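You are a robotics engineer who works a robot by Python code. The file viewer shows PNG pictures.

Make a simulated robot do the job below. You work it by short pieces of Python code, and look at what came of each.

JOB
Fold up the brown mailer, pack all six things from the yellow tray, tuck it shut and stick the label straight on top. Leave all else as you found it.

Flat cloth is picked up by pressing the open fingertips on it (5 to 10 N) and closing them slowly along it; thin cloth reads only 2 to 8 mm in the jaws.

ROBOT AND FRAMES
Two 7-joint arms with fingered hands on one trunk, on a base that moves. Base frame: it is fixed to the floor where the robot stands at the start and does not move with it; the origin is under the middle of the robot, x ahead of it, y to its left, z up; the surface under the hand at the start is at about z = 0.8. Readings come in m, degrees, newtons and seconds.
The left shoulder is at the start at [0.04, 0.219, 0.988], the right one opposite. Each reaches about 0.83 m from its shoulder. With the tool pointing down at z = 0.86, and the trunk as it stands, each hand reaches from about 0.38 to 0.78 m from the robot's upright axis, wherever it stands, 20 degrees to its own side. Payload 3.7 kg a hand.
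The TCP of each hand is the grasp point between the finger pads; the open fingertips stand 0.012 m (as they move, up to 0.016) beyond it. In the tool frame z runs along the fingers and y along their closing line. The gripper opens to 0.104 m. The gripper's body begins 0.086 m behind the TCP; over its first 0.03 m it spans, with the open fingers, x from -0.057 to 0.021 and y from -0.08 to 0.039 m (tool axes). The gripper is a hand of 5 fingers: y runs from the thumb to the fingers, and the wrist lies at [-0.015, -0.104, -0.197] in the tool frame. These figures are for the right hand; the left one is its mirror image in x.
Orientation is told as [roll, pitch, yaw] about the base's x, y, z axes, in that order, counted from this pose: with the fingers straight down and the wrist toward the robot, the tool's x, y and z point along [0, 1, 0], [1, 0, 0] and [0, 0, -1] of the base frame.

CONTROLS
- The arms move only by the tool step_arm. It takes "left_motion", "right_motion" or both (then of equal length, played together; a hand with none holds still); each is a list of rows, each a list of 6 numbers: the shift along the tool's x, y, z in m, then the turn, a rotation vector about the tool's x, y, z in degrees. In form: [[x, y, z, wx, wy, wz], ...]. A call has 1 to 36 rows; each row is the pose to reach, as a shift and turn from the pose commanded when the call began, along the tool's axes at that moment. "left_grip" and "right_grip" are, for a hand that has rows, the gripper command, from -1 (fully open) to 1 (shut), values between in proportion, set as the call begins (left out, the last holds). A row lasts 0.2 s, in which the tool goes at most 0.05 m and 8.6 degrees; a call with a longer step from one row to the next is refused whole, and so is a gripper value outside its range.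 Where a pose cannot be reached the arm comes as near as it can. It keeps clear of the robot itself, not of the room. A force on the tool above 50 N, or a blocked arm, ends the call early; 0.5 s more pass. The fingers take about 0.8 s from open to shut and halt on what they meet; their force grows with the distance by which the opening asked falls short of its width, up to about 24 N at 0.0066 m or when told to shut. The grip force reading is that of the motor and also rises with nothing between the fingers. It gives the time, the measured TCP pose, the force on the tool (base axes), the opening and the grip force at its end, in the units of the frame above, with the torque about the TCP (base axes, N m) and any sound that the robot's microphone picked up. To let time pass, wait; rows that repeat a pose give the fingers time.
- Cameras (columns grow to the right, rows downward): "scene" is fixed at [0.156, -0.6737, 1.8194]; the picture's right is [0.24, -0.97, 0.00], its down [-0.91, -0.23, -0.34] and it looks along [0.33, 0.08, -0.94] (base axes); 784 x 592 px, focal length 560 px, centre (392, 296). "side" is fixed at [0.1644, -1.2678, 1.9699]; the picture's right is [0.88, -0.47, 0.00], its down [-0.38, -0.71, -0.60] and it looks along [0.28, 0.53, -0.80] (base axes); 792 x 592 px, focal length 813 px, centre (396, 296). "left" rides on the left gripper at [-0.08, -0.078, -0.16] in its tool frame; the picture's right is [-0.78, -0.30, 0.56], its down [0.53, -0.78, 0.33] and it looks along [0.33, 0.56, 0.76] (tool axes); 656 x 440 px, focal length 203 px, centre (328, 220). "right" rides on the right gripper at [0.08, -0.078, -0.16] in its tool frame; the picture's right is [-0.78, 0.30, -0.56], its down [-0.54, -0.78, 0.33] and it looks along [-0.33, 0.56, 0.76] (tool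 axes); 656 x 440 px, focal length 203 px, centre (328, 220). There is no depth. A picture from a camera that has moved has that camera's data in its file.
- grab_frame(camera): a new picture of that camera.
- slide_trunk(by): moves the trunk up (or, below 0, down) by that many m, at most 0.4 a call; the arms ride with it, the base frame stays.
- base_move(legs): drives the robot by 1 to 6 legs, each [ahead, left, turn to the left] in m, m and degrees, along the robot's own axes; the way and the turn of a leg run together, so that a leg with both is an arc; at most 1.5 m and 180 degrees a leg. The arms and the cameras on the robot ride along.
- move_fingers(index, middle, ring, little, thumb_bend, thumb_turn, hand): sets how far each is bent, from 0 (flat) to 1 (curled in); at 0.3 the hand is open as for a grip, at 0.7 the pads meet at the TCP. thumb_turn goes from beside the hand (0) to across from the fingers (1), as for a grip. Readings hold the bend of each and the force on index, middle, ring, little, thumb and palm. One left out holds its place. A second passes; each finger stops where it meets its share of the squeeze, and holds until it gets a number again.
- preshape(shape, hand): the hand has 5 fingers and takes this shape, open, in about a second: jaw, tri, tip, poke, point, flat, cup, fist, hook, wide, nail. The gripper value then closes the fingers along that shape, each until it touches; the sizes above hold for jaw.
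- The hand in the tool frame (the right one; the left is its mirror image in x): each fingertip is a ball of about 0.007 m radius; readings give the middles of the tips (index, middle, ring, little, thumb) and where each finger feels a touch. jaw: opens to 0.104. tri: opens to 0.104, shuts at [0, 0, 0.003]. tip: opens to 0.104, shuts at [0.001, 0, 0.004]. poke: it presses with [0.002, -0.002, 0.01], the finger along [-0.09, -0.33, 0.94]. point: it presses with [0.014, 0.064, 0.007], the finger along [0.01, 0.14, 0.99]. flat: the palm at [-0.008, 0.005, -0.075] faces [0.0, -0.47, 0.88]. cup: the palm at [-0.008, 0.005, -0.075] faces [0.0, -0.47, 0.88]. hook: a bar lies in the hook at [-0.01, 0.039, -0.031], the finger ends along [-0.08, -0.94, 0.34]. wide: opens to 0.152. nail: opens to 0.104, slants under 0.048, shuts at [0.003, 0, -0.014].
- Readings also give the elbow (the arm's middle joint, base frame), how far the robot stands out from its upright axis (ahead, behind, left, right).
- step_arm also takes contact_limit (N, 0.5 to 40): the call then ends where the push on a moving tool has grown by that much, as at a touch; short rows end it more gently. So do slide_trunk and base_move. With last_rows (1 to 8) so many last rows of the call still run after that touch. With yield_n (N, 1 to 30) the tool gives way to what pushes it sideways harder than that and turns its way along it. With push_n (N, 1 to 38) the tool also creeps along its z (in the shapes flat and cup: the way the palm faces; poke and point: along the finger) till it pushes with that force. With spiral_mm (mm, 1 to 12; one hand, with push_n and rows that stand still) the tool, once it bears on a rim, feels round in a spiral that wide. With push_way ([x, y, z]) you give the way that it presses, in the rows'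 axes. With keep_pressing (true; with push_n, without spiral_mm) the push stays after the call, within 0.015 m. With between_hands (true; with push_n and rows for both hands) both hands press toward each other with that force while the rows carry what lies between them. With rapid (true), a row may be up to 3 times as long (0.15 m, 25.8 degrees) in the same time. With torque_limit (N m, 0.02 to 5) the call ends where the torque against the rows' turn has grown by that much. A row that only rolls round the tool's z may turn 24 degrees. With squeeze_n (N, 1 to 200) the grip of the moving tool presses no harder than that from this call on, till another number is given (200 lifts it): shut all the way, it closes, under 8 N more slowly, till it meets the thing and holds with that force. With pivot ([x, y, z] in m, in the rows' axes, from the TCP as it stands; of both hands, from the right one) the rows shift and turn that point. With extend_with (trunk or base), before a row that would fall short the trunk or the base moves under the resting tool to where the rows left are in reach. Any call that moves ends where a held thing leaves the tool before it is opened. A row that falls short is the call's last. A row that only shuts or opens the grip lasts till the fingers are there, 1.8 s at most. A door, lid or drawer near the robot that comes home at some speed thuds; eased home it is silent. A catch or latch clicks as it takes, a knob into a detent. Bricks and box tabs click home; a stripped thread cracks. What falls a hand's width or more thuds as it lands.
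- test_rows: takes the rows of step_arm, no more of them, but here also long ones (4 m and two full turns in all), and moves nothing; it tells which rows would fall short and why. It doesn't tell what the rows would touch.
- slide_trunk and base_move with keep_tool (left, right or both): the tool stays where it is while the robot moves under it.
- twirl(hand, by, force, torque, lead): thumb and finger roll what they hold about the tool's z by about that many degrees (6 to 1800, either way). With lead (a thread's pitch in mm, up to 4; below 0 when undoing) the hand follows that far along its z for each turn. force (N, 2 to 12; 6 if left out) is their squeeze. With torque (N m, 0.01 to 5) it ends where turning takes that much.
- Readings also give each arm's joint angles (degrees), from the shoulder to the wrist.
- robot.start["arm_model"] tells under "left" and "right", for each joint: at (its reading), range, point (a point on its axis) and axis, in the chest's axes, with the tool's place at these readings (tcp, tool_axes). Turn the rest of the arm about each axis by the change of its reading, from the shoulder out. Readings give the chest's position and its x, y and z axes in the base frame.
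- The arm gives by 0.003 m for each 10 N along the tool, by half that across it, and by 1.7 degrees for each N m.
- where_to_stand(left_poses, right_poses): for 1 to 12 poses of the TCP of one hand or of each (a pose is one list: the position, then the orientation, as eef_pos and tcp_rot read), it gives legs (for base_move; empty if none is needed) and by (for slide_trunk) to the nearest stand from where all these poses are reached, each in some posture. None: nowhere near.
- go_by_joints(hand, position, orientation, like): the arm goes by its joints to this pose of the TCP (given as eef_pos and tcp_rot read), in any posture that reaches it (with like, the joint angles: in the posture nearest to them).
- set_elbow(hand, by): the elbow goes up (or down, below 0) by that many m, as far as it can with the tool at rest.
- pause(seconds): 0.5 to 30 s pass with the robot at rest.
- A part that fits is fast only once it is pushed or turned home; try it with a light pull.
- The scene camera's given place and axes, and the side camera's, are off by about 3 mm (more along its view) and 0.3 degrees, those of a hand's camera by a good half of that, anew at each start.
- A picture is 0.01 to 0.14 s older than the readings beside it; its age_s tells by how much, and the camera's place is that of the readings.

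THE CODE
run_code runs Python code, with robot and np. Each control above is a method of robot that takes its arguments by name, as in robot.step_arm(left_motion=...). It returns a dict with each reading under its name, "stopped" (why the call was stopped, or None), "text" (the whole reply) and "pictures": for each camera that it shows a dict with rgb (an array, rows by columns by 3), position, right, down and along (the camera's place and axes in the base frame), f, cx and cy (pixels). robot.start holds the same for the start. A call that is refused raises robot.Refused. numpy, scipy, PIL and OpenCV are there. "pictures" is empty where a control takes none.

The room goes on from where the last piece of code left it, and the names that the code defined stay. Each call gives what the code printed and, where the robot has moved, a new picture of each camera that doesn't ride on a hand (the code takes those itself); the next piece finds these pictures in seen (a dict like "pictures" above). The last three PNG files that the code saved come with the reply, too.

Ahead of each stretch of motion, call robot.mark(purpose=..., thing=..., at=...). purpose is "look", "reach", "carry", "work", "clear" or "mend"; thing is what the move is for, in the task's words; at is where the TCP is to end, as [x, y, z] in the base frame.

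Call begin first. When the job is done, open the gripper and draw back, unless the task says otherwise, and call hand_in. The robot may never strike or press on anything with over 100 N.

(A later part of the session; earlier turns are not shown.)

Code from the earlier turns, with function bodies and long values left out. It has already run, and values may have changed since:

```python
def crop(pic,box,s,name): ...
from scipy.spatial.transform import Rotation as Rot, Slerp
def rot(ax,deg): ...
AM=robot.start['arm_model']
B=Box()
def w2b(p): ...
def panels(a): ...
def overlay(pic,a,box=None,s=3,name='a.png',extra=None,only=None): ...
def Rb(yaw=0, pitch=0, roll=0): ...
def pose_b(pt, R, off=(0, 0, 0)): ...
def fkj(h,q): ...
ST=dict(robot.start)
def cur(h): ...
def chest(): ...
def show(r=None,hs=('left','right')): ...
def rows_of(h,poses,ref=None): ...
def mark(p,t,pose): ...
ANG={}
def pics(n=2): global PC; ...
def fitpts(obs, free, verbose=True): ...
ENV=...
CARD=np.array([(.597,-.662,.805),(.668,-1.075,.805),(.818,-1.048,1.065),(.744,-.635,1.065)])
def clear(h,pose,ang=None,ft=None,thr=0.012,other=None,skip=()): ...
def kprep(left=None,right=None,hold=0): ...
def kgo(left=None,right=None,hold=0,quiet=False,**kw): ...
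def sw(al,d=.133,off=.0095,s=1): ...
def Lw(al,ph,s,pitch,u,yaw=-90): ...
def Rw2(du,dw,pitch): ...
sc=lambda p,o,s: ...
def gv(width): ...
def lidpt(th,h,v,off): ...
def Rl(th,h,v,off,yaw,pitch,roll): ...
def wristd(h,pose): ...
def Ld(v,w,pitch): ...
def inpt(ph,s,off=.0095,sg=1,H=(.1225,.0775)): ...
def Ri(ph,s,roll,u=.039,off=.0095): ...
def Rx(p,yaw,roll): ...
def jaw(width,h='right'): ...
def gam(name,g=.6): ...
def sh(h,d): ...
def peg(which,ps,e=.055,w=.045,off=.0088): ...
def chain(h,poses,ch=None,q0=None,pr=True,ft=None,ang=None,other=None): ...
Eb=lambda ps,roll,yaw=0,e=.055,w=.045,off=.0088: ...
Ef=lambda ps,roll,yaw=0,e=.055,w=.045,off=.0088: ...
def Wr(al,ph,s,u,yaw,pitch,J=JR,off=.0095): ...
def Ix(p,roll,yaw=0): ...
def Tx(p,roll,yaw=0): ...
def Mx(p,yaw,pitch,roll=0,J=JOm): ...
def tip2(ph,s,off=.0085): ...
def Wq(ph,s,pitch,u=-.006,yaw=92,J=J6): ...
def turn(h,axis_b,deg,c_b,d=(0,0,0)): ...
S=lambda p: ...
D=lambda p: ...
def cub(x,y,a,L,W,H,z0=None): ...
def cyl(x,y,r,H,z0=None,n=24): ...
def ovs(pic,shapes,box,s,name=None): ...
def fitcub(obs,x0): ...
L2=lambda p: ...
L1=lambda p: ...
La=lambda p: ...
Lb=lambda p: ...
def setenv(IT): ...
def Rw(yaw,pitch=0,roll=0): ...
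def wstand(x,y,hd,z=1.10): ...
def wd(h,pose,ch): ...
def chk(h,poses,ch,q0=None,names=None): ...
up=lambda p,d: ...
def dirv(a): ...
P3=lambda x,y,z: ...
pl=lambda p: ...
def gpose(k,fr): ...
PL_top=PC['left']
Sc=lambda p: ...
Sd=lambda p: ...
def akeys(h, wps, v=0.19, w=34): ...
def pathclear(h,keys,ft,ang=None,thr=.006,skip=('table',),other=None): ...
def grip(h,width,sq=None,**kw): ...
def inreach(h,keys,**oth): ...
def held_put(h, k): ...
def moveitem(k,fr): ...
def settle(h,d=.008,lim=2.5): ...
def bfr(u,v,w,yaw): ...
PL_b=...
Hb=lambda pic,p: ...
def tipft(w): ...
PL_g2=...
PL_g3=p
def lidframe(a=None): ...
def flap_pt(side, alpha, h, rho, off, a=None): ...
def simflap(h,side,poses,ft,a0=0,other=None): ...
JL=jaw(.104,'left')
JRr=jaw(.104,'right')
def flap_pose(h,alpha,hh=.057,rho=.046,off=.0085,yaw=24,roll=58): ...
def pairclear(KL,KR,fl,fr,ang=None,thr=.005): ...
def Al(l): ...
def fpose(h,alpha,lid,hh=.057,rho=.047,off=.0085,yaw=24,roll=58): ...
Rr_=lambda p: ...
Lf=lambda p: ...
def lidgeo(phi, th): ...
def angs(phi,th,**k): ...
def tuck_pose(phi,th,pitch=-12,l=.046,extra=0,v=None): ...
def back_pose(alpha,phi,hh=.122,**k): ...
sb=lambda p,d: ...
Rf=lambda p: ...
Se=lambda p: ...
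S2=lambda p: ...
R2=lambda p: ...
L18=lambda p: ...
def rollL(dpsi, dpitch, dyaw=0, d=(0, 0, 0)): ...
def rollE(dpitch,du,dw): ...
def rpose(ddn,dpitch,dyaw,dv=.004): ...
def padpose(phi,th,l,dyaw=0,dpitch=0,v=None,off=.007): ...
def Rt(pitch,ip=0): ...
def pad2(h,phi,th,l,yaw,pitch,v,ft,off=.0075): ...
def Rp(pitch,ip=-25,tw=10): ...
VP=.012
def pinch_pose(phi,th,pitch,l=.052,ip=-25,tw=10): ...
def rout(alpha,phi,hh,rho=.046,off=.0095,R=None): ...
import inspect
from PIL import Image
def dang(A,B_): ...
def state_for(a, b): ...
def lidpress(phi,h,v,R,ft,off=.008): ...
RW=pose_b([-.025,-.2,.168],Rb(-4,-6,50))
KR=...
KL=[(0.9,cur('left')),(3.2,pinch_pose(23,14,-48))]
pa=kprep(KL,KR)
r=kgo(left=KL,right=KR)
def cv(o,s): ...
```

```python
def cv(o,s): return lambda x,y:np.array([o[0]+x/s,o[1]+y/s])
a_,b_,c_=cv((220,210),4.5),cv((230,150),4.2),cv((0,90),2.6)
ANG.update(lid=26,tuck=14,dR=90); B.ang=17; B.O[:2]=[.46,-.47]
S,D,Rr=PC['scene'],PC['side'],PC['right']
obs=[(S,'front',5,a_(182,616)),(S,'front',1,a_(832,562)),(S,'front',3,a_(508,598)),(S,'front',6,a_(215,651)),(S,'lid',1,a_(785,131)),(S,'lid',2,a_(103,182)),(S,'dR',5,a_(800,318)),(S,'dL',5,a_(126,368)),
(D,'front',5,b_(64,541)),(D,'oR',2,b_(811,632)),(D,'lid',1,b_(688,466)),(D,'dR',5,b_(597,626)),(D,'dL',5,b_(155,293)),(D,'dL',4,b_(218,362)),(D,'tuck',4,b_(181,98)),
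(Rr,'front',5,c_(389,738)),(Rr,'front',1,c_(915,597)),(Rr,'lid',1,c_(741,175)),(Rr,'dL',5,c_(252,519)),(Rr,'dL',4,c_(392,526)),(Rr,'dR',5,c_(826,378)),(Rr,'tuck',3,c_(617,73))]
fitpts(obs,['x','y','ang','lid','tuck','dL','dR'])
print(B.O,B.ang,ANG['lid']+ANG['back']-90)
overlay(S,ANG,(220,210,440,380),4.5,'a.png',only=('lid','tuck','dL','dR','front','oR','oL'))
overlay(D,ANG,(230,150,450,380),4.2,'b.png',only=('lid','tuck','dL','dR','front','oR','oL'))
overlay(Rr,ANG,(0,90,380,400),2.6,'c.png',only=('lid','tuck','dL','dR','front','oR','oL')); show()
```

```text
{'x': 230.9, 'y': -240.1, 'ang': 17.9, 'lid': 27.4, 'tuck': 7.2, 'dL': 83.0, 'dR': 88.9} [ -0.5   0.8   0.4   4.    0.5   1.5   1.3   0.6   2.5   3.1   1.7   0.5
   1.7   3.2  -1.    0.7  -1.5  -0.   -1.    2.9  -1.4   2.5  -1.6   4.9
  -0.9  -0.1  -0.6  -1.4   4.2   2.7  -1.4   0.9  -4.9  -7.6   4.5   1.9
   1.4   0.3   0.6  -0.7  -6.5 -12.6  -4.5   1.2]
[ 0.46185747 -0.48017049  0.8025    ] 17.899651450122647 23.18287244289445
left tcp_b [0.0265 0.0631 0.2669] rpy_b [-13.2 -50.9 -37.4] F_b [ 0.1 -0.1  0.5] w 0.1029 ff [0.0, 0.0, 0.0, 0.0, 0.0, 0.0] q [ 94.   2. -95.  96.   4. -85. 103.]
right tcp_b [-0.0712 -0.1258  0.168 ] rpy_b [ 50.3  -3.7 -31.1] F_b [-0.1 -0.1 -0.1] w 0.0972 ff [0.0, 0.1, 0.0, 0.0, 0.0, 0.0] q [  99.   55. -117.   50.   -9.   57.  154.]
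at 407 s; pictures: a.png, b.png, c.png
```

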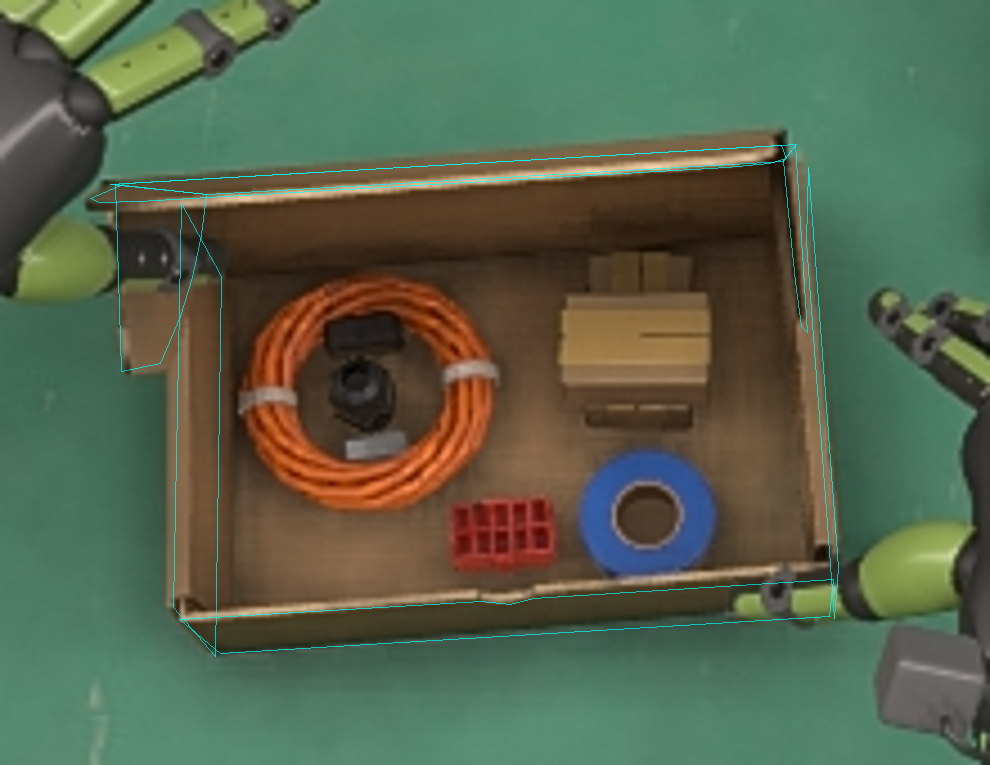

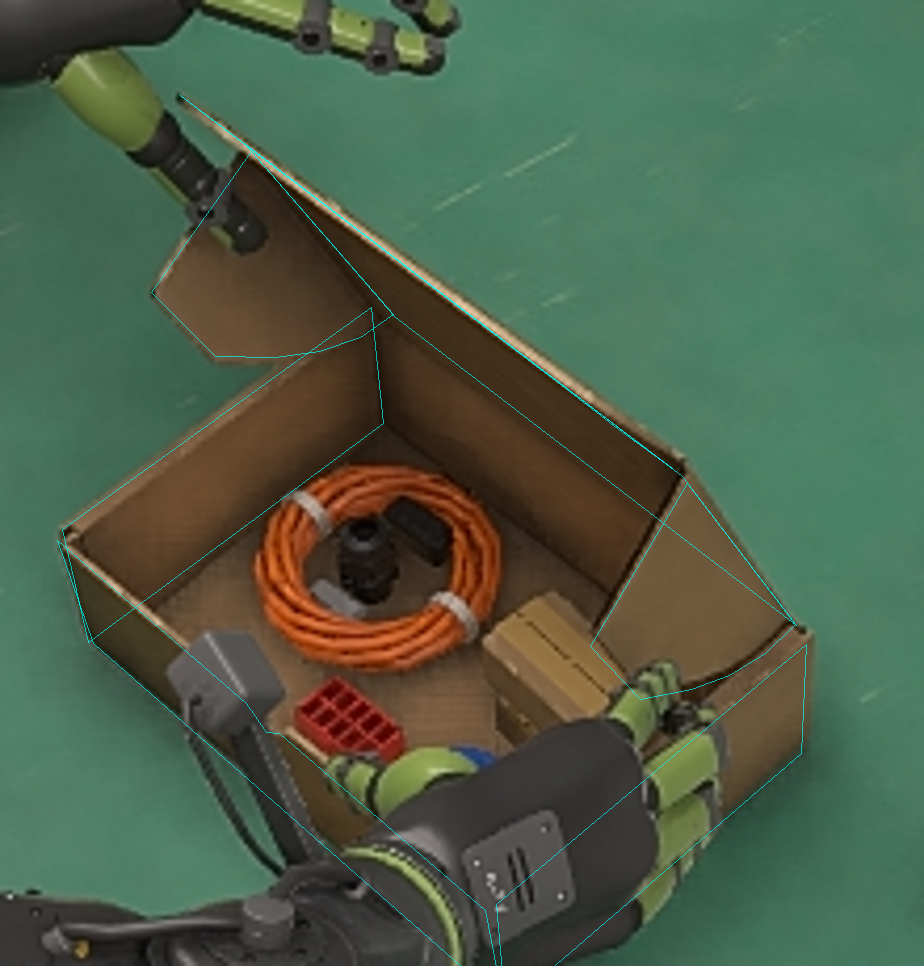

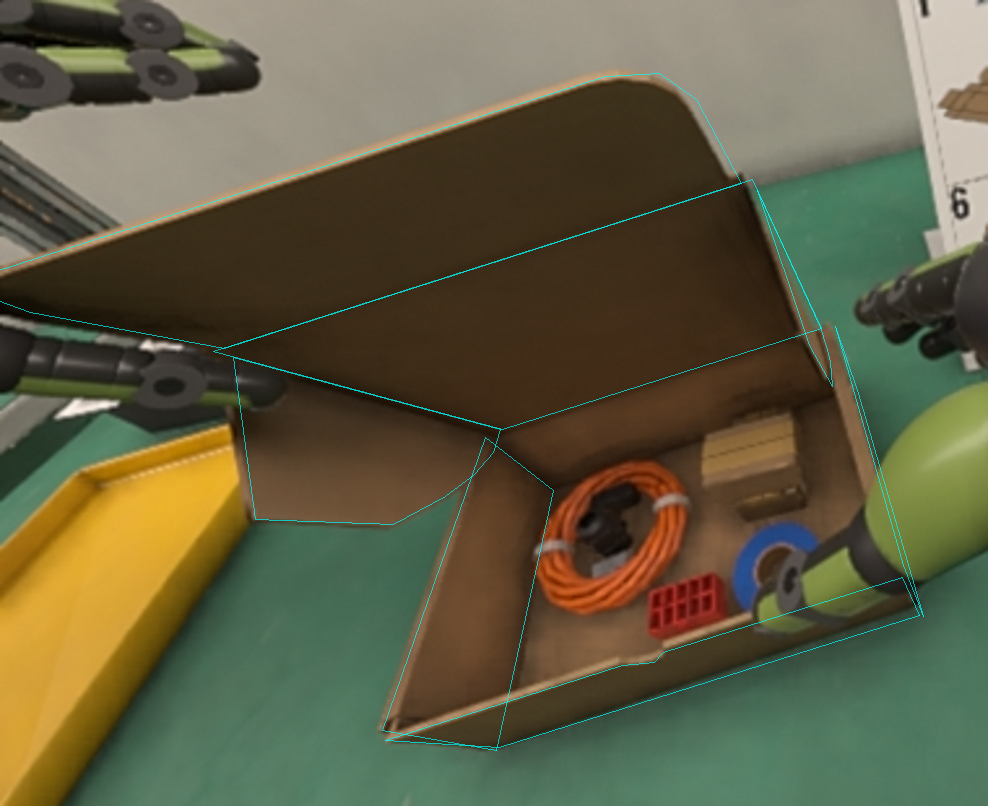

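```python
obs2=[o for i,o in enumerate(obs) if i not in(16,20,14)]+[(D,'tuck',7,b_(243,150)),(D,'tuck',6,b_(181,98))]
fitpts(obs2,['x','y','ang','lid','tuck','dL','dR'])
print(B.O,B.ang,ANG['lid']+ANG['back']-90)
overlay(S,ANG,(220,210,440,380),4.5,'a.png',only=('lid','tuck','dL','dR','front','oR','oL'))
overlay(D,ANG,(230,150,450,380),4.2,'b.png',only=('lid','tuck','dL','dR','front','oR','oL'))
overlay(Rr,ANG,(0,90,380,400),2.6,'c.png',only=('lid','tuck','dL','dR','front','oR','oL')); show()
```

```text
{'x': 232.4, 'y': -238.9, 'ang': 19.4, 'lid': 27.5, 'tuck': 8.5, 'dL': 83.5, 'dR': 91.3} [ 0.2  0.6  0.7  0.1  1.1 -0.5  1.8  0.4  1.  -0.6  0.5  0.4 -0.7 -0.4
 -0.9  0.7 -1.   0.3  0.3 -0.7  0.7 -0.6 -0.1  1.2 -0.8 -0.  -0.7 -1.6
 -0.4  0.4  2.4 -0.2  1.7  0.2  0.3 -0.6 -4.3  1.   1.7 -0.7  0.9  0.9]
[ 0.46488595 -0.47787978  0.8025    ] 19.416463913019594 23.259040977419374
left tcp_b [0.0246 0.0612 0.2669] rpy_b [-13.2 -50.9 -38.9] F_b [ 0.1 -0.1  0.5] w 0.1029 ff [0.0, 0.0, 0.0, 0.0, 0.0, 0.0] q [ 94.   2. -95.  96.   4. -85. 103.]
right tcp_b [-0.0781 -0.1251  0.168 ] rpy_b [ 50.3  -3.7 -32.6] F_b [-0.1 -0.1 -0.1] w 0.0972 ff [0.0, 0.1, 0.0, 0.0, 0.0, 0.0] q [  99.   55. -117.   50.   -9.   57.  154.]
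at 407 s; pictures: a.png, b.png, c.png
```

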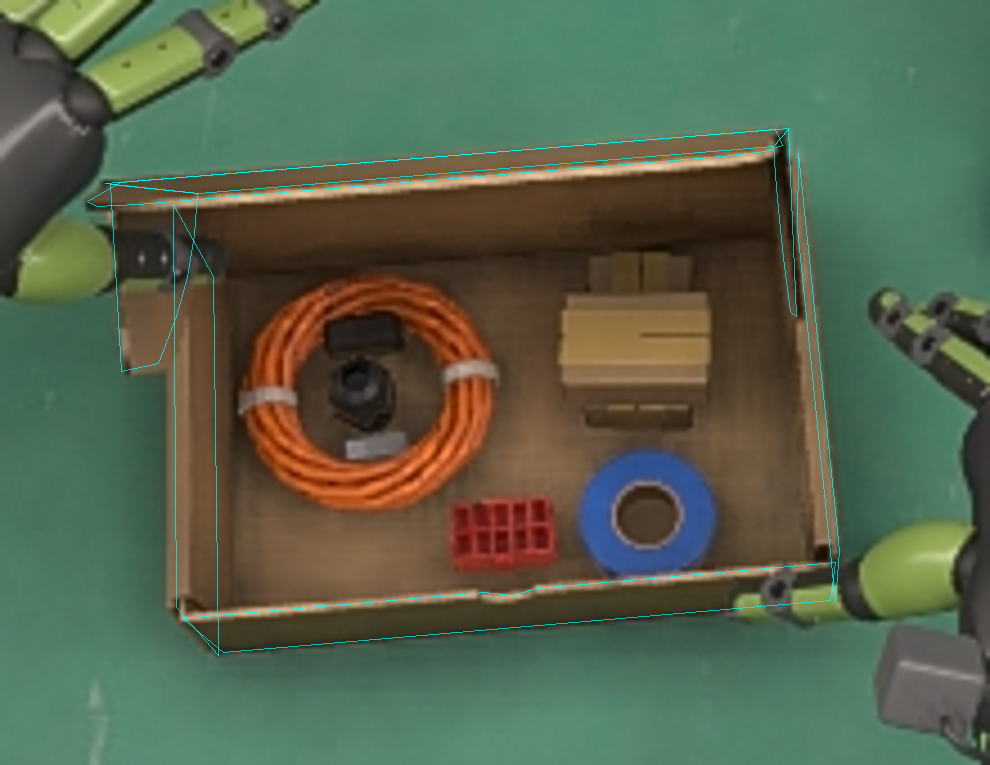

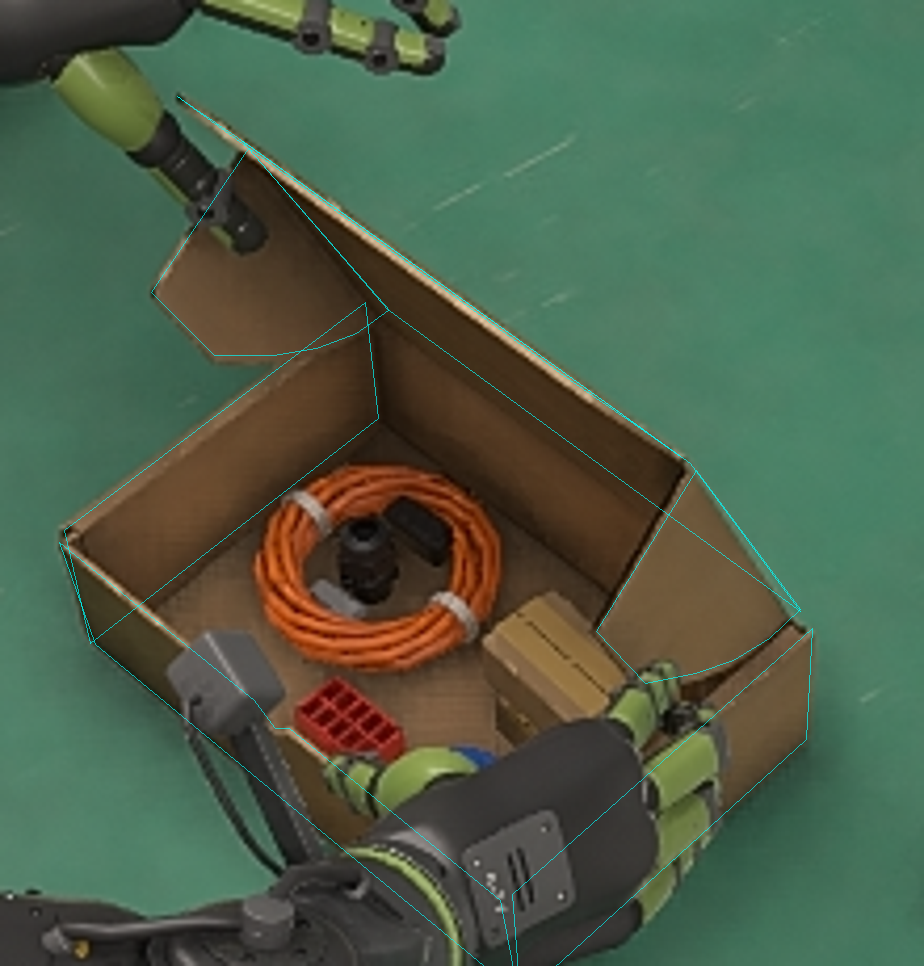

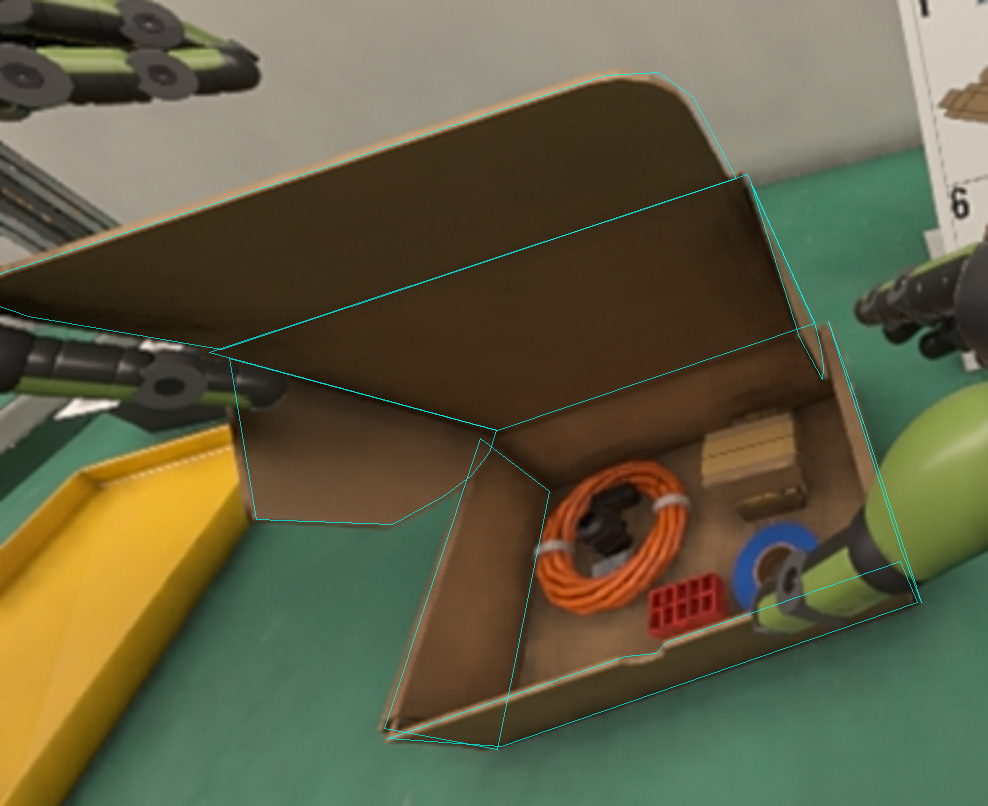

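```python
obs3=[o for i,o in enumerate(obs2) if i!=18]+[(D,'lid',3,b_(374,322)),(D,'lid',0,b_(793,620)),(Rr,'lid',3,c_(497,436))]
fitpts(obs3,['x','y','ang','back','lid','tuck','dL','dR']); print(B.O,B.ang,ANG['lid']+ANG['back']-90)
for h in('left','right'): print(h,[j['range'] for j in robot.start['arm_model'][h]['joints']] if 'joints' in robot.start['arm_model'][h] else robot.start['arm_model'][h].keys())
print({k:ST[k] for k in ST if 'stand' in k or 'robot' in k or 'trunk' in k or 'chest' in k})
print(ENV.keys())
```

```text
{'x': 232.5, 'y': -238.5, 'ang': 19.2, 'back': 90.0, 'lid': 21.6, 'tuck': 10.4, 'dL': 87.1, 'dR': 89.8} [-0.5  0.2  0.1  0.2  0.4 -0.7  1.2 -0.   0.6 -0.4 -0.2  0.2  0.1  0.4
  0.6  1.2 -1.  -0.3  0.  -0.8 -0.2 -1.2 -1.   1.3 -0.8  0.4 -1.3 -0.3
 -1.  -0.2  1.3 -1.1  0.4 -0.2 -0.   0.4  1.1 -1.7  0.1  0.1  1.7 -1.3
 -0.5 -0.4 -0.6 -0. ]
[ 0.46498954 -0.47703229  0.8025    ] 19.211020670389516 21.642718890532166
left dict_keys(['at', 'range', 'point', 'axis', 'slides', 'tcp', 'tool_axes'])
right dict_keys(['at', 'range', 'point', 'axis', 'slides', 'tcp', 'tool_axes'])
{'trunk travel left (down, up)': [-0.351, 0.121], 'robot x, y, heading': [-0.0123, -0.0718, -20.6], 'stands out': [0.691, 0.373, 0.274, 0.587], 'chest position': [-0.0139, -0.08, 1.1132], 'chest axes': [[0.9352, -0.3542, -0.0023], [0.3542, 0.9351, 0.0024], [0.0013, -0.0031, 1.0]]}
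dict_keys(['disp', 'table', 'trayfloor', 'rim0', 'rim1', 'rim2', 'rim3', 'carton1', 'carton2', 'block', 'tape', 'coil', 'gland'])
at 407 s; pictures: none, as the robot has not moved
```

```python
print(AM['left']['range'],AM['right']['range'])
for k in ['carton1','carton2','block','tape','coil','gland']: ENV.pop(k,None)
def chest_at(x,y,hd,z=1.11):
    R=rot('z',hd); return np.array([x,y,z])+R@np.array([0.0,-0.005,0]),R
def pinch_pose(phi,th,pitch,l=.052,ip=-25,tw=10,v=None):
    C,t,n=lidgeo(phi,th); x=C+l*t; return pose_b([x[0],VP if v is None else v,x[1]],Rp(pitch,ip,tw),(0,0,.003))
def Lpath(ip,v=0.0):
    return [pinch_pose(21,11,-47,ip=ip,v=v),pinch_pose(17,45,-62,ip=ip,v=v),pinch_pose(20,75,-75,ip=ip,v=v),pinch_pose(25,92,-80,ip=ip,v=v),
            pad2('left',45,92,.052,ip,-60,v,JL[1]),pad2('left',62,97,.05,ip,-40,v,JL[1]),pad2('left',70,97,.04,ip,-35,v,JL[1])]
for st in [None,(0.0,-0.25,0),(0.0,-0.33,5),(0.0,-0.2,-10)]:
    ch=chest() if st is None else chest_at(*st)
    for ip in(-25,-12):
        print('stand',st,'ip',ip); chk('left',[cur('left')]+Lpath(ip),ch)
```

```text
[[-66.0, 170.0], [-23.0, 147.0], [-147.0, 147.0], [2.0, 144.0], [-164.0, 164.0], [-115.0, 115.0], [-172.0, 172.0]] [[-66.0, 170.0], [-23.0, 147.0], [-147.0, 147.0], [2.0, 144.0], [-164.0, 164.0], [-115.0, 115.0], [-172.0, 172.0]]
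stand None ip -25
0 [ 94.   1. -95.  96.   4. -85. 103.] err 0.0000 0.438 elbow [0.36 0.21 0.02] wrist [ 0.35 -0.08 -0.  ]
1 [  83.  -21.  -79.   64.  -13. -102.   92.] err 0.0646 0.562 elbow [0.33 0.09 0.02] wrist [ 0.38 -0.2   0.01]
2 [  84.  -21.  -97.   62.  -15. -105.   94.] err 0.0833 0.567 elbow [ 0.32  0.09 -0.08] wrist [ 0.38 -0.2  -0.07]
3 [  71.  -21.  -97.   58.  -40. -101.   85.] err 0.0915 0.581 elbow [ 0.29  0.09 -0.14] wrist [ 0.38 -0.19 -0.15]
4 [  69.  -21. -104.   60.  -40.  -98.   90.] err 0.0874 0.592 elbow [ 0.29  0.09 -0.15] wrist [ 0.36 -0.19 -0.19]
5 [  57.  -21.  -99.   60.  -40. -112.   81.] err 0.1816 0.614 elbow [ 0.25  0.09 -0.2 ] wrist [ 0.32 -0.2  -0.22]
6 [  49.  -21.  -80.   67.  -40. -108.   78.] err 0.1763 0.607 elbow [ 0.29  0.09 -0.14] wrist [ 0.31 -0.2  -0.17]
7 [  67.  -21. -100.   70.    3. -112.  101.] err 0.1649 0.606 elbow [ 0.28  0.09 -0.16] wrist [ 0.3  -0.2  -0.17]
stand None ip -12
0 [ 94.   1. -95.  96.   4. -85. 103.] err 0.0000 0.438 elbow [0.36 0.21 0.02] wrist [ 0.35 -0.08 -0.  ]
1 [  86.  -21.  -79.   62.   -8. -109.   86.] err 0.0989 0.604 elbow [0.33 0.09 0.03] wrist [ 0.39 -0.2   0.03]
2 [  87.  -21.  -99.   60.   -8. -113.   87.] err 0.1271 0.608 elbow [ 0.32  0.09 -0.06] wrist [ 0.39 -0.2  -0.06]
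3 [  75.  -21. -103.   61.  -30. -109.   80.] err 0.1097 0.621 elbow [ 0.3   0.09 -0.12] wrist [ 0.37 -0.2  -0.15]
4 [  57.  -21.  -84.   52.  -66. -100.   68.] err 0.1522 0.632 elbow [ 0.3   0.09 -0.12] wrist [ 0.38 -0.18 -0.19]
5 [  48.  -21.  -80.   56.  -66. -106.   67.] err 0.2260 0.67 elbow [ 0.28  0.09 -0.16] wrist [ 0.35 -0.19 -0.22]
6 [  54.  -21.  -83.   60.  -32. -111.   83.] err 0.2226 0.663 elbow [ 0.3   0.09 -0.13] wrist [ 0.34 -0.2  -0.18]
7 [  69.  -21. -101.   69.    8. -113.  109.] err 0.1967 0.661 elbow [ 0.28  0.09 -0.15] wrist [ 0.32 -0.2  -0.16]
stand (0.0, -0.25, 0) ip -25
0 [ 95.  10. -95. 117.   3. -77. 104.] err 0.0000 0.352 elbow [0.35 0.25 0.03] wrist [ 0.29 -0.03 -0.  ]
1 [  95.  -18.  -92.   93.    7. -105.  103.] err 0.0001 0.447 elbow [0.33 0.1  0.02] wrist [ 0.24 -0.18  0.01]
2 [  91.  -21. -102.   93.   -8. -108.  102.] err 0.0001 0.449 elbow [0.33 0.09 0.  ] wrist [ 0.23 -0.18 -0.06]
3 [  75.  -21. -106.   88.  -35. -106.   91.] err 0.0001 0.464 elbow [ 0.32  0.09 -0.08] wrist [ 0.23 -0.18 -0.14]
4 [  69.  -21. -109.   84.  -45. -105.   89.] err 0.0000 0.478 elbow [ 0.31  0.09 -0.11] wrist [ 0.22 -0.18 -0.18]
5 [ 36. -21. -97.  84. -60. -98.  74.] err 0.0478 0.486 elbow [ 0.13  0.09 -0.27] wrist [ 0.15 -0.2  -0.21]
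6 [  41.  -21.  -97.   90.  -39. -112.   72.] err 0.0841 0.473 elbow [ 0.16  0.09 -0.26] wrist [ 0.15 -0.19 -0.17]
7 [  38.  -21.  -93.   90.  -39. -111.   69.] err 0.0889 0.473 elbow [ 0.14  0.09 -0.27] wrist [ 0.15 -0.19 -0.17]
stand (0.0, -0.25, 0) ip -12
0 [ 95.  10. -95. 117.   3. -77. 104.] err 0.0000 0.352 elbow [0.35 0.25 0.03] wrist [ 0.29 -0.03 -0.  ]
1 [  86.  -21.  -83.   87.   -2. -113.   85.] err 0.0467 0.485 elbow [0.32 0.09 0.05] wrist [ 0.26 -0.2   0.02]
2 [  81.  -21.  -95.   86.  -21. -113.   79.] err 0.0614 0.486 elbow [ 0.3   0.09 -0.11] wrist [ 0.25 -0.19 -0.06]
3 [  59.  -21.  -95.   81.  -55. -106.   66.] err 0.0676 0.5 elbow [ 0.24  0.09 -0.21] wrist [ 0.24 -0.2  -0.15]
4 [  59.  -21. -102.   80.  -55. -106.   73.] err 0.0612 0.513 elbow [ 0.24  0.09 -0.21] wrist [ 0.23 -0.2  -0.19]
5 [  42.  -21. -103.   83.  -55. -110.   76.] err 0.0869 0.538 elbow [ 0.17  0.09 -0.26] wrist [ 0.15 -0.2  -0.23]
6 [  34.  -21.  -94.   81.  -55. -113.   59.] err 0.1714 0.527 elbow [ 0.13  0.09 -0.27] wrist [ 0.16 -0.2  -0.22]
7 [  37.  -21.  -94.   83.  -48. -113.   64.] err 0.1541 0.526 elbow [ 0.14  0.09 -0.27] wrist [ 0.17 -0.2  -0.2 ]
stand (0.0, -0.33, 5) ip -25
0 [ 95.  20. -96. 125.   1. -69. 104.] err 0.0001 0.317 elbow [0.34 0.31 0.03] wrist [ 0.29  0.02 -0.  ]
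1 [  95.   -9.  -92.  108.    7. -105.  104.] err 0.0001 0.39 elbow [0.35 0.15 0.03] wrist [ 0.23 -0.12  0.01]
2 [  96.  -13. -105.  108.   -5. -110.  107.] err 0.0000 0.392 elbow [0.34 0.13 0.03] wrist [ 0.22 -0.12 -0.06]
3 [  82.  -14. -111.  103.  -31. -111.   96.] err 0.0002 0.408 elbow [ 0.34  0.13 -0.05] wrist [ 0.22 -0.12 -0.14]
4 [  80.  -16. -117.  100.  -37. -113.   97.] err 0.0000 0.423 elbow [ 0.33  0.12 -0.06] wrist [ 0.21 -0.12 -0.18]
5 [  55.  -18. -110.  100.  -41. -113.   88.] err 0.0000 0.423 elbow [ 0.28  0.1  -0.17] wrist [ 0.13 -0.15 -0.19]
6 [  48.  -18. -101.  104.  -29. -113.   82.] err 0.0000 0.407 elbow [ 0.26  0.1  -0.2 ] wrist [ 0.12 -0.15 -0.15]
7 [  47.  -18.  -99.  104.  -25. -113.   81.] err 0.0002 0.406 elbow [ 0.25  0.1  -0.2 ] wrist [ 0.12 -0.15 -0.14]
stand (0.0, -0.33, 5) ip -12
0 [ 95.  20. -96. 125.   1. -69. 104.] err 0.0001 0.317 elbow [0.34 0.31 0.03] wrist [ 0.29  0.02 -0.  ]
1 [  99.  -17.  -92.   99.   16. -113.   99.] err 0.0000 0.426 elbow [0.33 0.11 0.05] wrist [ 0.23 -0.16  0.02]
2 [ 109.  -21. -109.  100.   16. -113.  113.] err 0.0119 0.426 elbow [0.32 0.09 0.09] wrist [ 0.22 -0.16 -0.04]
3 [  69.  -18. -101.   95.  -43. -112.   76.] err 0.0285 0.441 elbow [ 0.31  0.11 -0.11] wrist [ 0.21 -0.17 -0.13]
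4 [  67.  -19. -108.   91.  -48. -113.   79.] err 0.0000 0.455 elbow [ 0.31  0.1  -0.12] wrist [ 0.2  -0.17 -0.17]
5 [  42.  -21. -102.   91.  -55. -113.   79.] err 0.0169 0.473 elbow [ 0.23  0.09 -0.22] wrist [ 0.13 -0.18 -0.19]
6 [  35.  -21.  -95.   96.  -44. -113.   76.] err 0.0230 0.459 elbow [ 0.21  0.09 -0.24] wrist [ 0.12 -0.18 -0.16]
7 [  35.  -21.  -93.   97.  -40. -113.   76.] err 0.0233 0.457 elbow [ 0.2   0.09 -0.24] wrist [ 0.12 -0.18 -0.15]
stand (0.0, -0.2, -10) ip -25
0 [ 95.  10. -95. 116.   3. -85. 104.] err 0.0000 0.358 elbow [0.35 0.26 0.02] wrist [ 0.3  -0.03 -0.  ]
1 [  95.  -18.  -93.   87.    8. -108.  103.] err 0.0001 0.468 elbow [0.34 0.11 0.02] wrist [ 0.28 -0.18  0.01]
2 [  95.  -21. -105.   86.   -1. -111.  105.] err 0.0000 0.471 elbow [0.33 0.09 0.02] wrist [ 0.27 -0.19 -0.06]
3 [  78.  -21. -106.   81.  -30. -110.   92.] err 0.0000 0.487 elbow [ 0.32  0.09 -0.07] wrist [ 0.27 -0.19 -0.14]
4 [  70.  -21. -107.   77.  -42. -107.   89.] err 0.0000 0.5 elbow [ 0.31  0.09 -0.11] wrist [ 0.26 -0.19 -0.18]
5 [ 33. -21. -85.  77. -70. -97.  71.] err 0.0742 0.516 elbow [ 0.25  0.09 -0.2 ] wrist [ 0.2  -0.2  -0.21]
6 [  47.  -21.  -94.   83.  -36. -113.   76.] err 0.0967 0.505 elbow [ 0.19  0.09 -0.24] wrist [ 0.2  -0.2  -0.18]
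7 [  53.  -21.  -96.   83.  -22. -113.   84.] err 0.0866 0.504 elbow [ 0.22  0.09 -0.23] wrist [ 0.21 -0.2  -0.17]
stand (0.0, -0.2, -10) ip -12
0 [ 95.  10. -95. 116.   3. -85. 104.] err 0.0000 0.358 elbow [0.35 0.26 0.02] wrist [ 0.3  -0.03 -0.  ]
1 [  92.  -21.  -88.   80.    7. -113.   91.] err 0.0189 0.509 elbow [0.33 0.09 0.04] wrist [ 0.29 -0.2   0.02]
2 [  79.  -21.  -91.   82.  -21. -113.   81.] err 0.0235 0.511 elbow [ 0.32  0.09 -0.05] wrist [ 0.27 -0.2  -0.05]
3 [  70.  -21. -100.   76.  -41. -113.   75.] err 0.0547 0.525 elbow [ 0.28  0.09 -0.16] wrist [ 0.28 -0.2  -0.14]
4 [  55.  -21.  -93.   69.  -63. -105.   69.] err 0.0570 0.537 elbow [ 0.23  0.09 -0.21] wrist [ 0.28 -0.2  -0.18]
5 [  42.  -21.  -94.   69.  -63. -113.   66.] err 0.1555 0.569 elbow [ 0.18  0.09 -0.25] wrist [ 0.23 -0.2  -0.24]
6 [  50.  -21.  -95.   86.  -28. -113.   92.] err 0.0806 0.56 elbow [ 0.24  0.09 -0.21] wrist [ 0.19 -0.2  -0.15]
7 [  51.  -21.  -95.   84.  -21. -113.   95.] err 0.0866 0.558 elbow [ 0.23  0.09 -0.22] wrist [ 0.2  -0.19 -0.14]
at 407 s; pictures: none, as the robot has not moved
```

```python
im=[crop(PC['side'],(215,10,325,100),7,'t.png'),crop(PC['scene'],(0,95,110,185),7,'t.png')]
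W=Image.new('RGB',(1540,630)); W.paste(im[0],(0,0)); W.paste(im[1],(770,0)); W.save('a.png')
Image.fromarray(np.vstack([np.hstack([PL_top['rgb'],PL_b['rgb']]),np.hstack([PL_g2['rgb'],PL_g3['rgb']])])).save('b.png')
crop(PC['right'],(340,0,640,220),4,'c.png')
print(ENV['disp'])
```

```text
([(0.585, 0.135), (0.715, 0.15), (0.7, 0.27), (0.55, 0.25)], 0.875)
at 407 s; pictures: a.png, b.png, c.png
```

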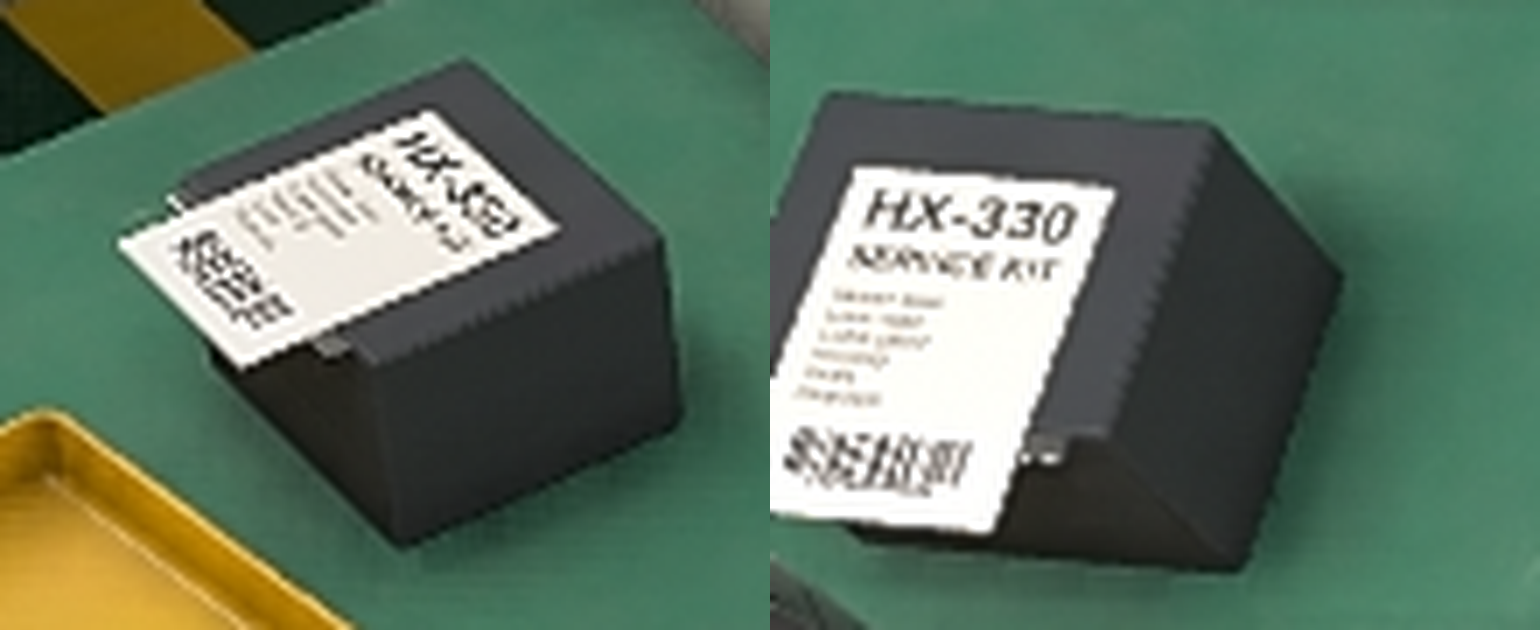

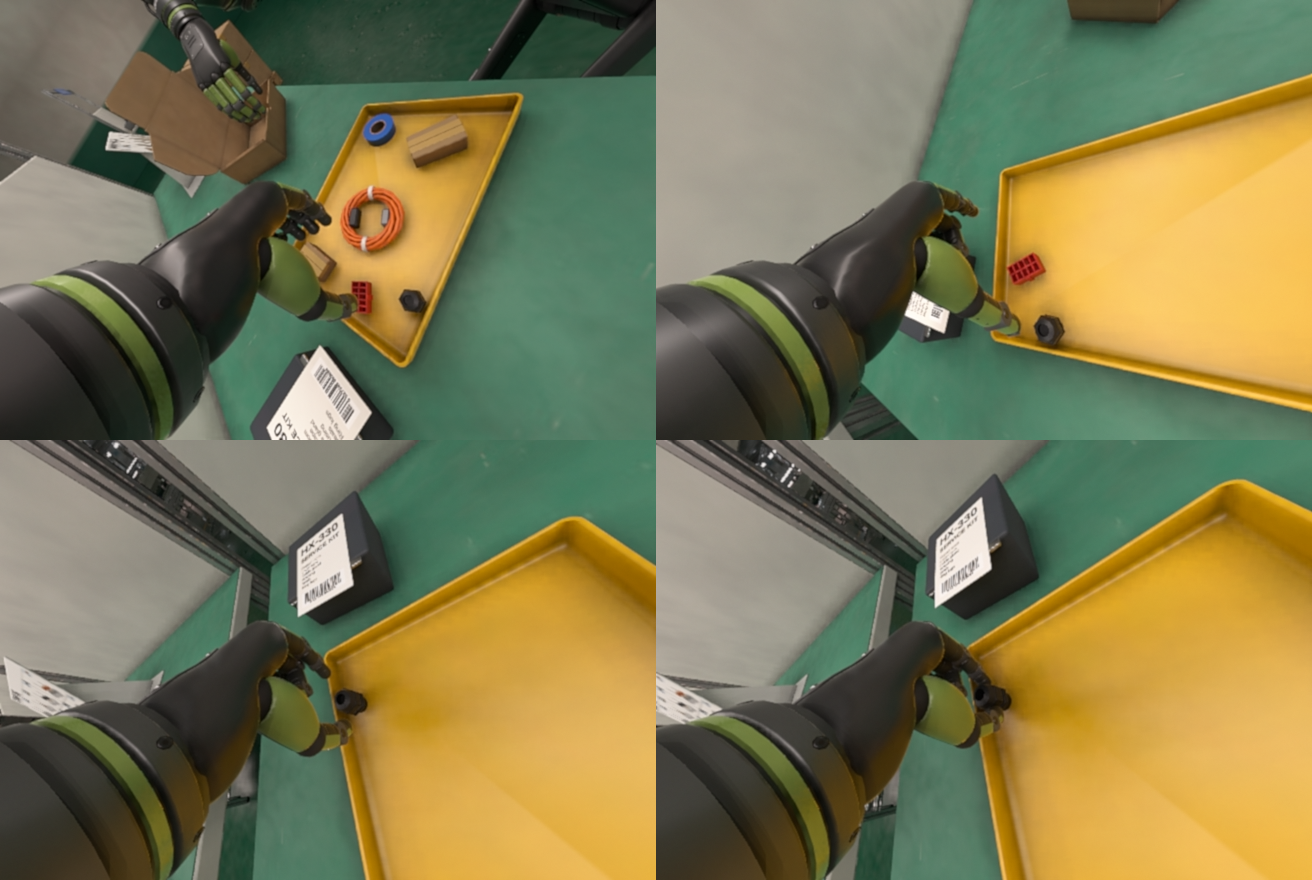

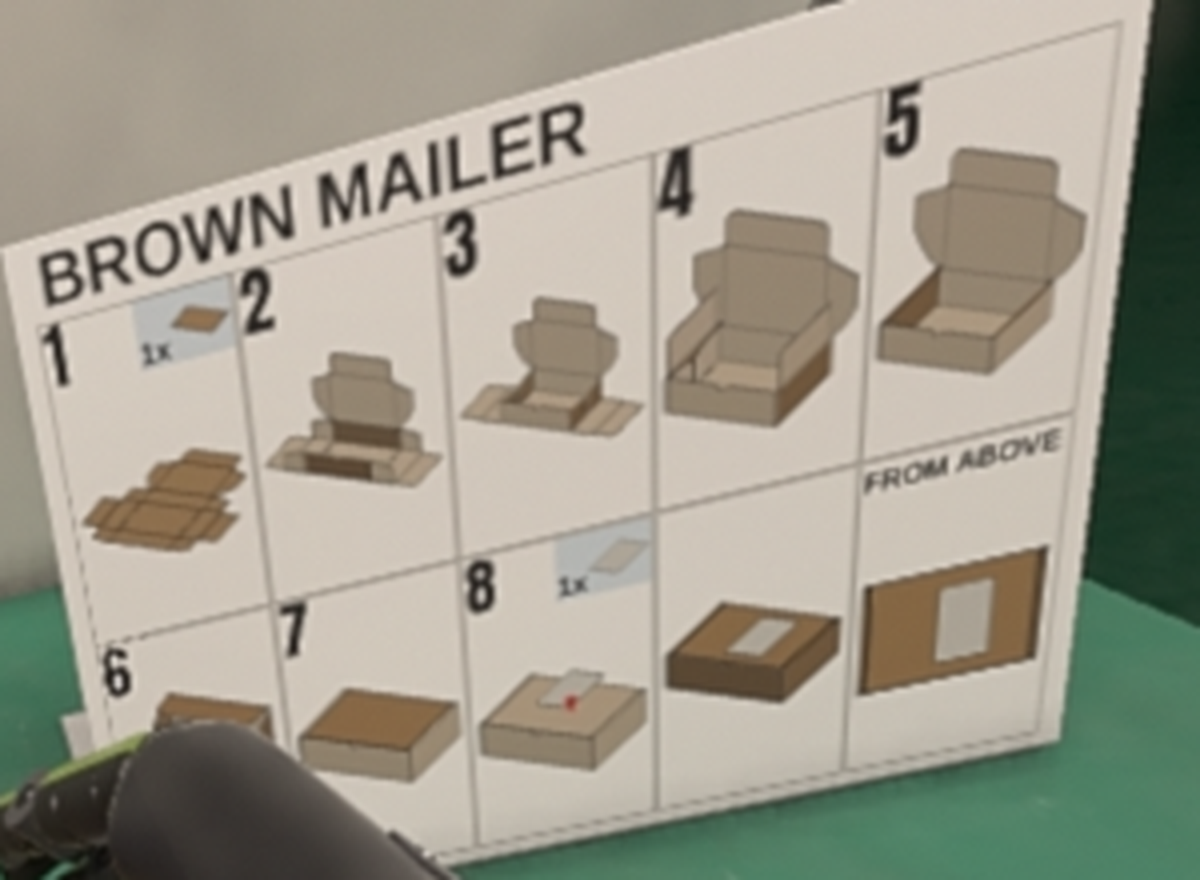

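```python
from scipy.optimize import minimize
import time
def margin(h,pose,ch,q0):
    cp,cR=ch; pl=cR.T@(pose[0]-cp); Rl=cR.T@pose[1]; rg=np.array(AM[h]['range']); Wt=np.array([1,1,1,.25,.25,.25])
    def con(x):
        a,b,ps,J=fkj(h,x[:7]*57.3); return np.r_[pl-a,Rot.from_matrix(Rl@b.T).as_rotvec()]*Wt
    def jac(x):
        a,b,ps,J=fkj(h,x[:7]*57.3); return np.c_[-J*Wt[:,None],np.zeros(6)]
    r=rg/57.3; A=np.r_[np.c_[np.eye(7),-np.ones(7)],np.c_[-np.eye(7),-np.ones(7)]]; b=np.r_[-r[:,0],r[:,1]]
    s=minimize(lambda x:-x[7],np.r_[np.array(q0)/57.3,0],jac=lambda x:np.r_[np.zeros(7),-1],constraints=[dict(type='eq',fun=con,jac=jac),dict(type='ineq',fun=lambda x:A@x+b,jac=lambda x:A)],method='SLSQP',options=dict(maxiter=40,ftol=1e-4))
    return (s.x[7]*57.3 if np.linalg.norm(con(s.x))<1e-3 else -99),s.x[:7]*57.3
LAB=np.array([0.571,0.196,0.877])
labpick=(LAB,rot('z',11)@Rp(-50,-5,5))
labplace=pose_b([-.045,0,.115],Rp(-50,-20,5))
back=pose_b([.094,-.06,.05],Rb(20,0,10),JRr[1])
PL_=[pinch_pose(21,11,-47,v=0),pinch_pose(25,92,-80,v=0),pad2('left',45,92,.052,-25,-60,0,JL[1]),pad2('left',65,97,.05,-25,-38,0,JL[1]),labpick,labplace]
t0=time.time()
for x,y,hd in [(0.0,-.33,5),(0.0,-.42,5),(0.0,-.42,15),(-.05,-.42,5),(-.05,-.42,-5),(0.03,-.5,10),(-.02,-.5,10),(-.02,-.5,20),(-.02,-.58,15)]:
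    for z in(1.11,1.0):
        ch=chest_at(x,y,hd,z)
        print((x,y,hd,z),[round(margin('left',p,ch,[70,0,-95,100,-10,-90,95])[0]) for p in PL_],round(margin('right',back,ch,[50,30,-70,90,0,0,120])[0]),wd('left',labpick,ch),wd('right',back,ch))
print(time.time()-t0)
```

```text
(0.0, -0.33, 5, 1.11) [12, 16, 10, 7, -265, 9] 5 0.49 0.426
(0.0, -0.33, 5, 1.0) [9, 13, 2, -2, -180, 4] 3 0.459 0.424
(0.0, -0.42, 5, 1.11) [19, 29, 26, 21, 58, 24] -4 0.551 0.417
(0.0, -0.42, 5, 1.0) [24, 20, 16, 7, 68, 15] -2 0.524 0.415
(0.0, -0.42, 15, 1.11) [19, 25, 21, 18, -36, 19] -19 0.574 0.38
(0.0, -0.42, 15, 1.0) [24, 21, 12, 6, 58, 12] -14 0.549 0.379
(-0.05, -0.42, 5, 1.11) [25, 33, 27, 22, -49, 25] 5 0.582 0.466
(-0.05, -0.42, 5, 1.0) [32, 27, 20, 11, -52, 19] 4 0.557 0.465
(-0.05, -0.42, -5, 1.11) [21, 29, 26, 22, 52, 29] 12 0.564 0.505
(-0.05, -0.42, -5, 1.0) [25, 20, 16, 12, 63, 21] 11 0.537 0.504
(0.03, -0.5, 10, 1.11) [7, 16, 13, 8, 24, 16] 32 0.605 0.377
(0.03, -0.5, 10, 1.0) [12, 6, 1, -1, 43, 7] -11 0.58 0.375
(-0.02, -0.5, 10, 1.11) [16, 24, 18, 13, -99, 22] -9 0.633 0.425
(-0.02, -0.5, 10, 1.0) [21, 15, 7, 5, -76, 14] -6 0.609 0.424
(-0.02, -0.5, 20, 1.11) [23, 30, 22, 17, -99, 28] 35 0.658 0.387
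(-0.02, -0.5, 20, 1.0) [28, 21, 12, 9, -99, 20] -17 0.635 0.386
(-0.02, -0.58, 15, 1.11) [13, 21, 12, 5, -99, 17] 45 0.706 0.427
(-0.02, -0.58, 15, 1.0) [18, 11, -1, -4, -99, 9] -9 0.685 0.426
3.916142702102661
at 407 s; pictures: none, as the robot has not moved
```

```python
import linecache
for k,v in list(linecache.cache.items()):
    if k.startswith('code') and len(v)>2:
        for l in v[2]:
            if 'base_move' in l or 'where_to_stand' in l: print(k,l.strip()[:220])
print('L',clear('left',cur('left'),ANG,None,thr=.05,skip=('table',)))
print('R',clear('right',cur('right'),ANG,None,thr=.05,skip=('table',)))
for h in('left','right'): print(h,np.round([w2b(cur(h)[0]+cur(h)[1]@np.array(f)) for f in ST[h+'_fingertips']],3).tolist())
print(np.round(w2b(CARD),3))
print({k:np.round(v,4).tolist() for k,v in panels(ANG).items() if k in('oR','iR','wR','webR','efR','ebR')},panels(ANG).keys())
```

```text
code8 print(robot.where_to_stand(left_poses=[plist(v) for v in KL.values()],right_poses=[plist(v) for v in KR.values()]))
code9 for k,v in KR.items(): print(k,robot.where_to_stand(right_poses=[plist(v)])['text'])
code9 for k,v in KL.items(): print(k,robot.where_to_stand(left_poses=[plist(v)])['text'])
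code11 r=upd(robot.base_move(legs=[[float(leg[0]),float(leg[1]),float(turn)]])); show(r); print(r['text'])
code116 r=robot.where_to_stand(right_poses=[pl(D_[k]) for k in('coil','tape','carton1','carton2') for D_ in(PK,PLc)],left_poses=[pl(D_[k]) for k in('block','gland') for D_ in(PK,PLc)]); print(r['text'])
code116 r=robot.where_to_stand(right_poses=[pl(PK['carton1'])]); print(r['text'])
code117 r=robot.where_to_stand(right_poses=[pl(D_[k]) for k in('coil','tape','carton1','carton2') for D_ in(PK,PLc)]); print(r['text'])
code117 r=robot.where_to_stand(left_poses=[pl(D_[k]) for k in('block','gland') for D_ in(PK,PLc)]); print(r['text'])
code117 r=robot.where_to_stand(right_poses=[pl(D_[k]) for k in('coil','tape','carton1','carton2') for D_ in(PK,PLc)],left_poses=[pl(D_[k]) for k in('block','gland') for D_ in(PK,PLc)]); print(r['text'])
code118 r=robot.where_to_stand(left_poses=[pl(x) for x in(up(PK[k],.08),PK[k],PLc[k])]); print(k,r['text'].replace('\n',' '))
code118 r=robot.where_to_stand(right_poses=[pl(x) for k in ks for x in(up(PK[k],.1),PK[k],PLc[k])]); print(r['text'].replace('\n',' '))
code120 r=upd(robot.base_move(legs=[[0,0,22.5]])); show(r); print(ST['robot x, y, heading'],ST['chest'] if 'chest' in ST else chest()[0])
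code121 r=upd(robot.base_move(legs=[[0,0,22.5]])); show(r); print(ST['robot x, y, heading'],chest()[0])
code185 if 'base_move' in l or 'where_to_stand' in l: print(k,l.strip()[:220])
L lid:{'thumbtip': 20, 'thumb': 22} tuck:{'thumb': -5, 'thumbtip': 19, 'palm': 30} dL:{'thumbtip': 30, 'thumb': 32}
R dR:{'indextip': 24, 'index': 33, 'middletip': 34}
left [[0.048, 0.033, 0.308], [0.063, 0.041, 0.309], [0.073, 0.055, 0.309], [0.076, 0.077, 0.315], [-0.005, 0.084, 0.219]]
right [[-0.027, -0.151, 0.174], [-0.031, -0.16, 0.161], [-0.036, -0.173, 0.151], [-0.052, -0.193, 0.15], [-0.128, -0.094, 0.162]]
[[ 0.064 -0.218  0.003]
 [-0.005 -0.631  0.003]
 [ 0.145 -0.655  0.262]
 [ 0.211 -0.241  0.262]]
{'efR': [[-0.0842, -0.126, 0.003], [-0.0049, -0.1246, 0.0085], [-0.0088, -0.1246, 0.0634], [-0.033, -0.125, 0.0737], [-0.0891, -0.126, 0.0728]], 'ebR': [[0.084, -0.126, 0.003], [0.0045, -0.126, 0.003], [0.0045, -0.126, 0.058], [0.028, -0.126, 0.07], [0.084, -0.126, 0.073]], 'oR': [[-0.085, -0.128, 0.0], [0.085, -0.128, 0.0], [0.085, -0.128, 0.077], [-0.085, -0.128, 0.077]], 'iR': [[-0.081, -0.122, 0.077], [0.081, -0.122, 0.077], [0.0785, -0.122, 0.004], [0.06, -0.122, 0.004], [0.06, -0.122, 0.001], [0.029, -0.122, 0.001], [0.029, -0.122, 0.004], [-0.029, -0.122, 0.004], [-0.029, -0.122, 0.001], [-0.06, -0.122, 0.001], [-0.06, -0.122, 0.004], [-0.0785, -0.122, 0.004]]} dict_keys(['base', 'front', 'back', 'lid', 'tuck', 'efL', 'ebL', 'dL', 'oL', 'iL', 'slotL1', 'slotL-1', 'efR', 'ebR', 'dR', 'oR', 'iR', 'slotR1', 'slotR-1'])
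at 407 s; pictures: none, as the robot has not moved
```

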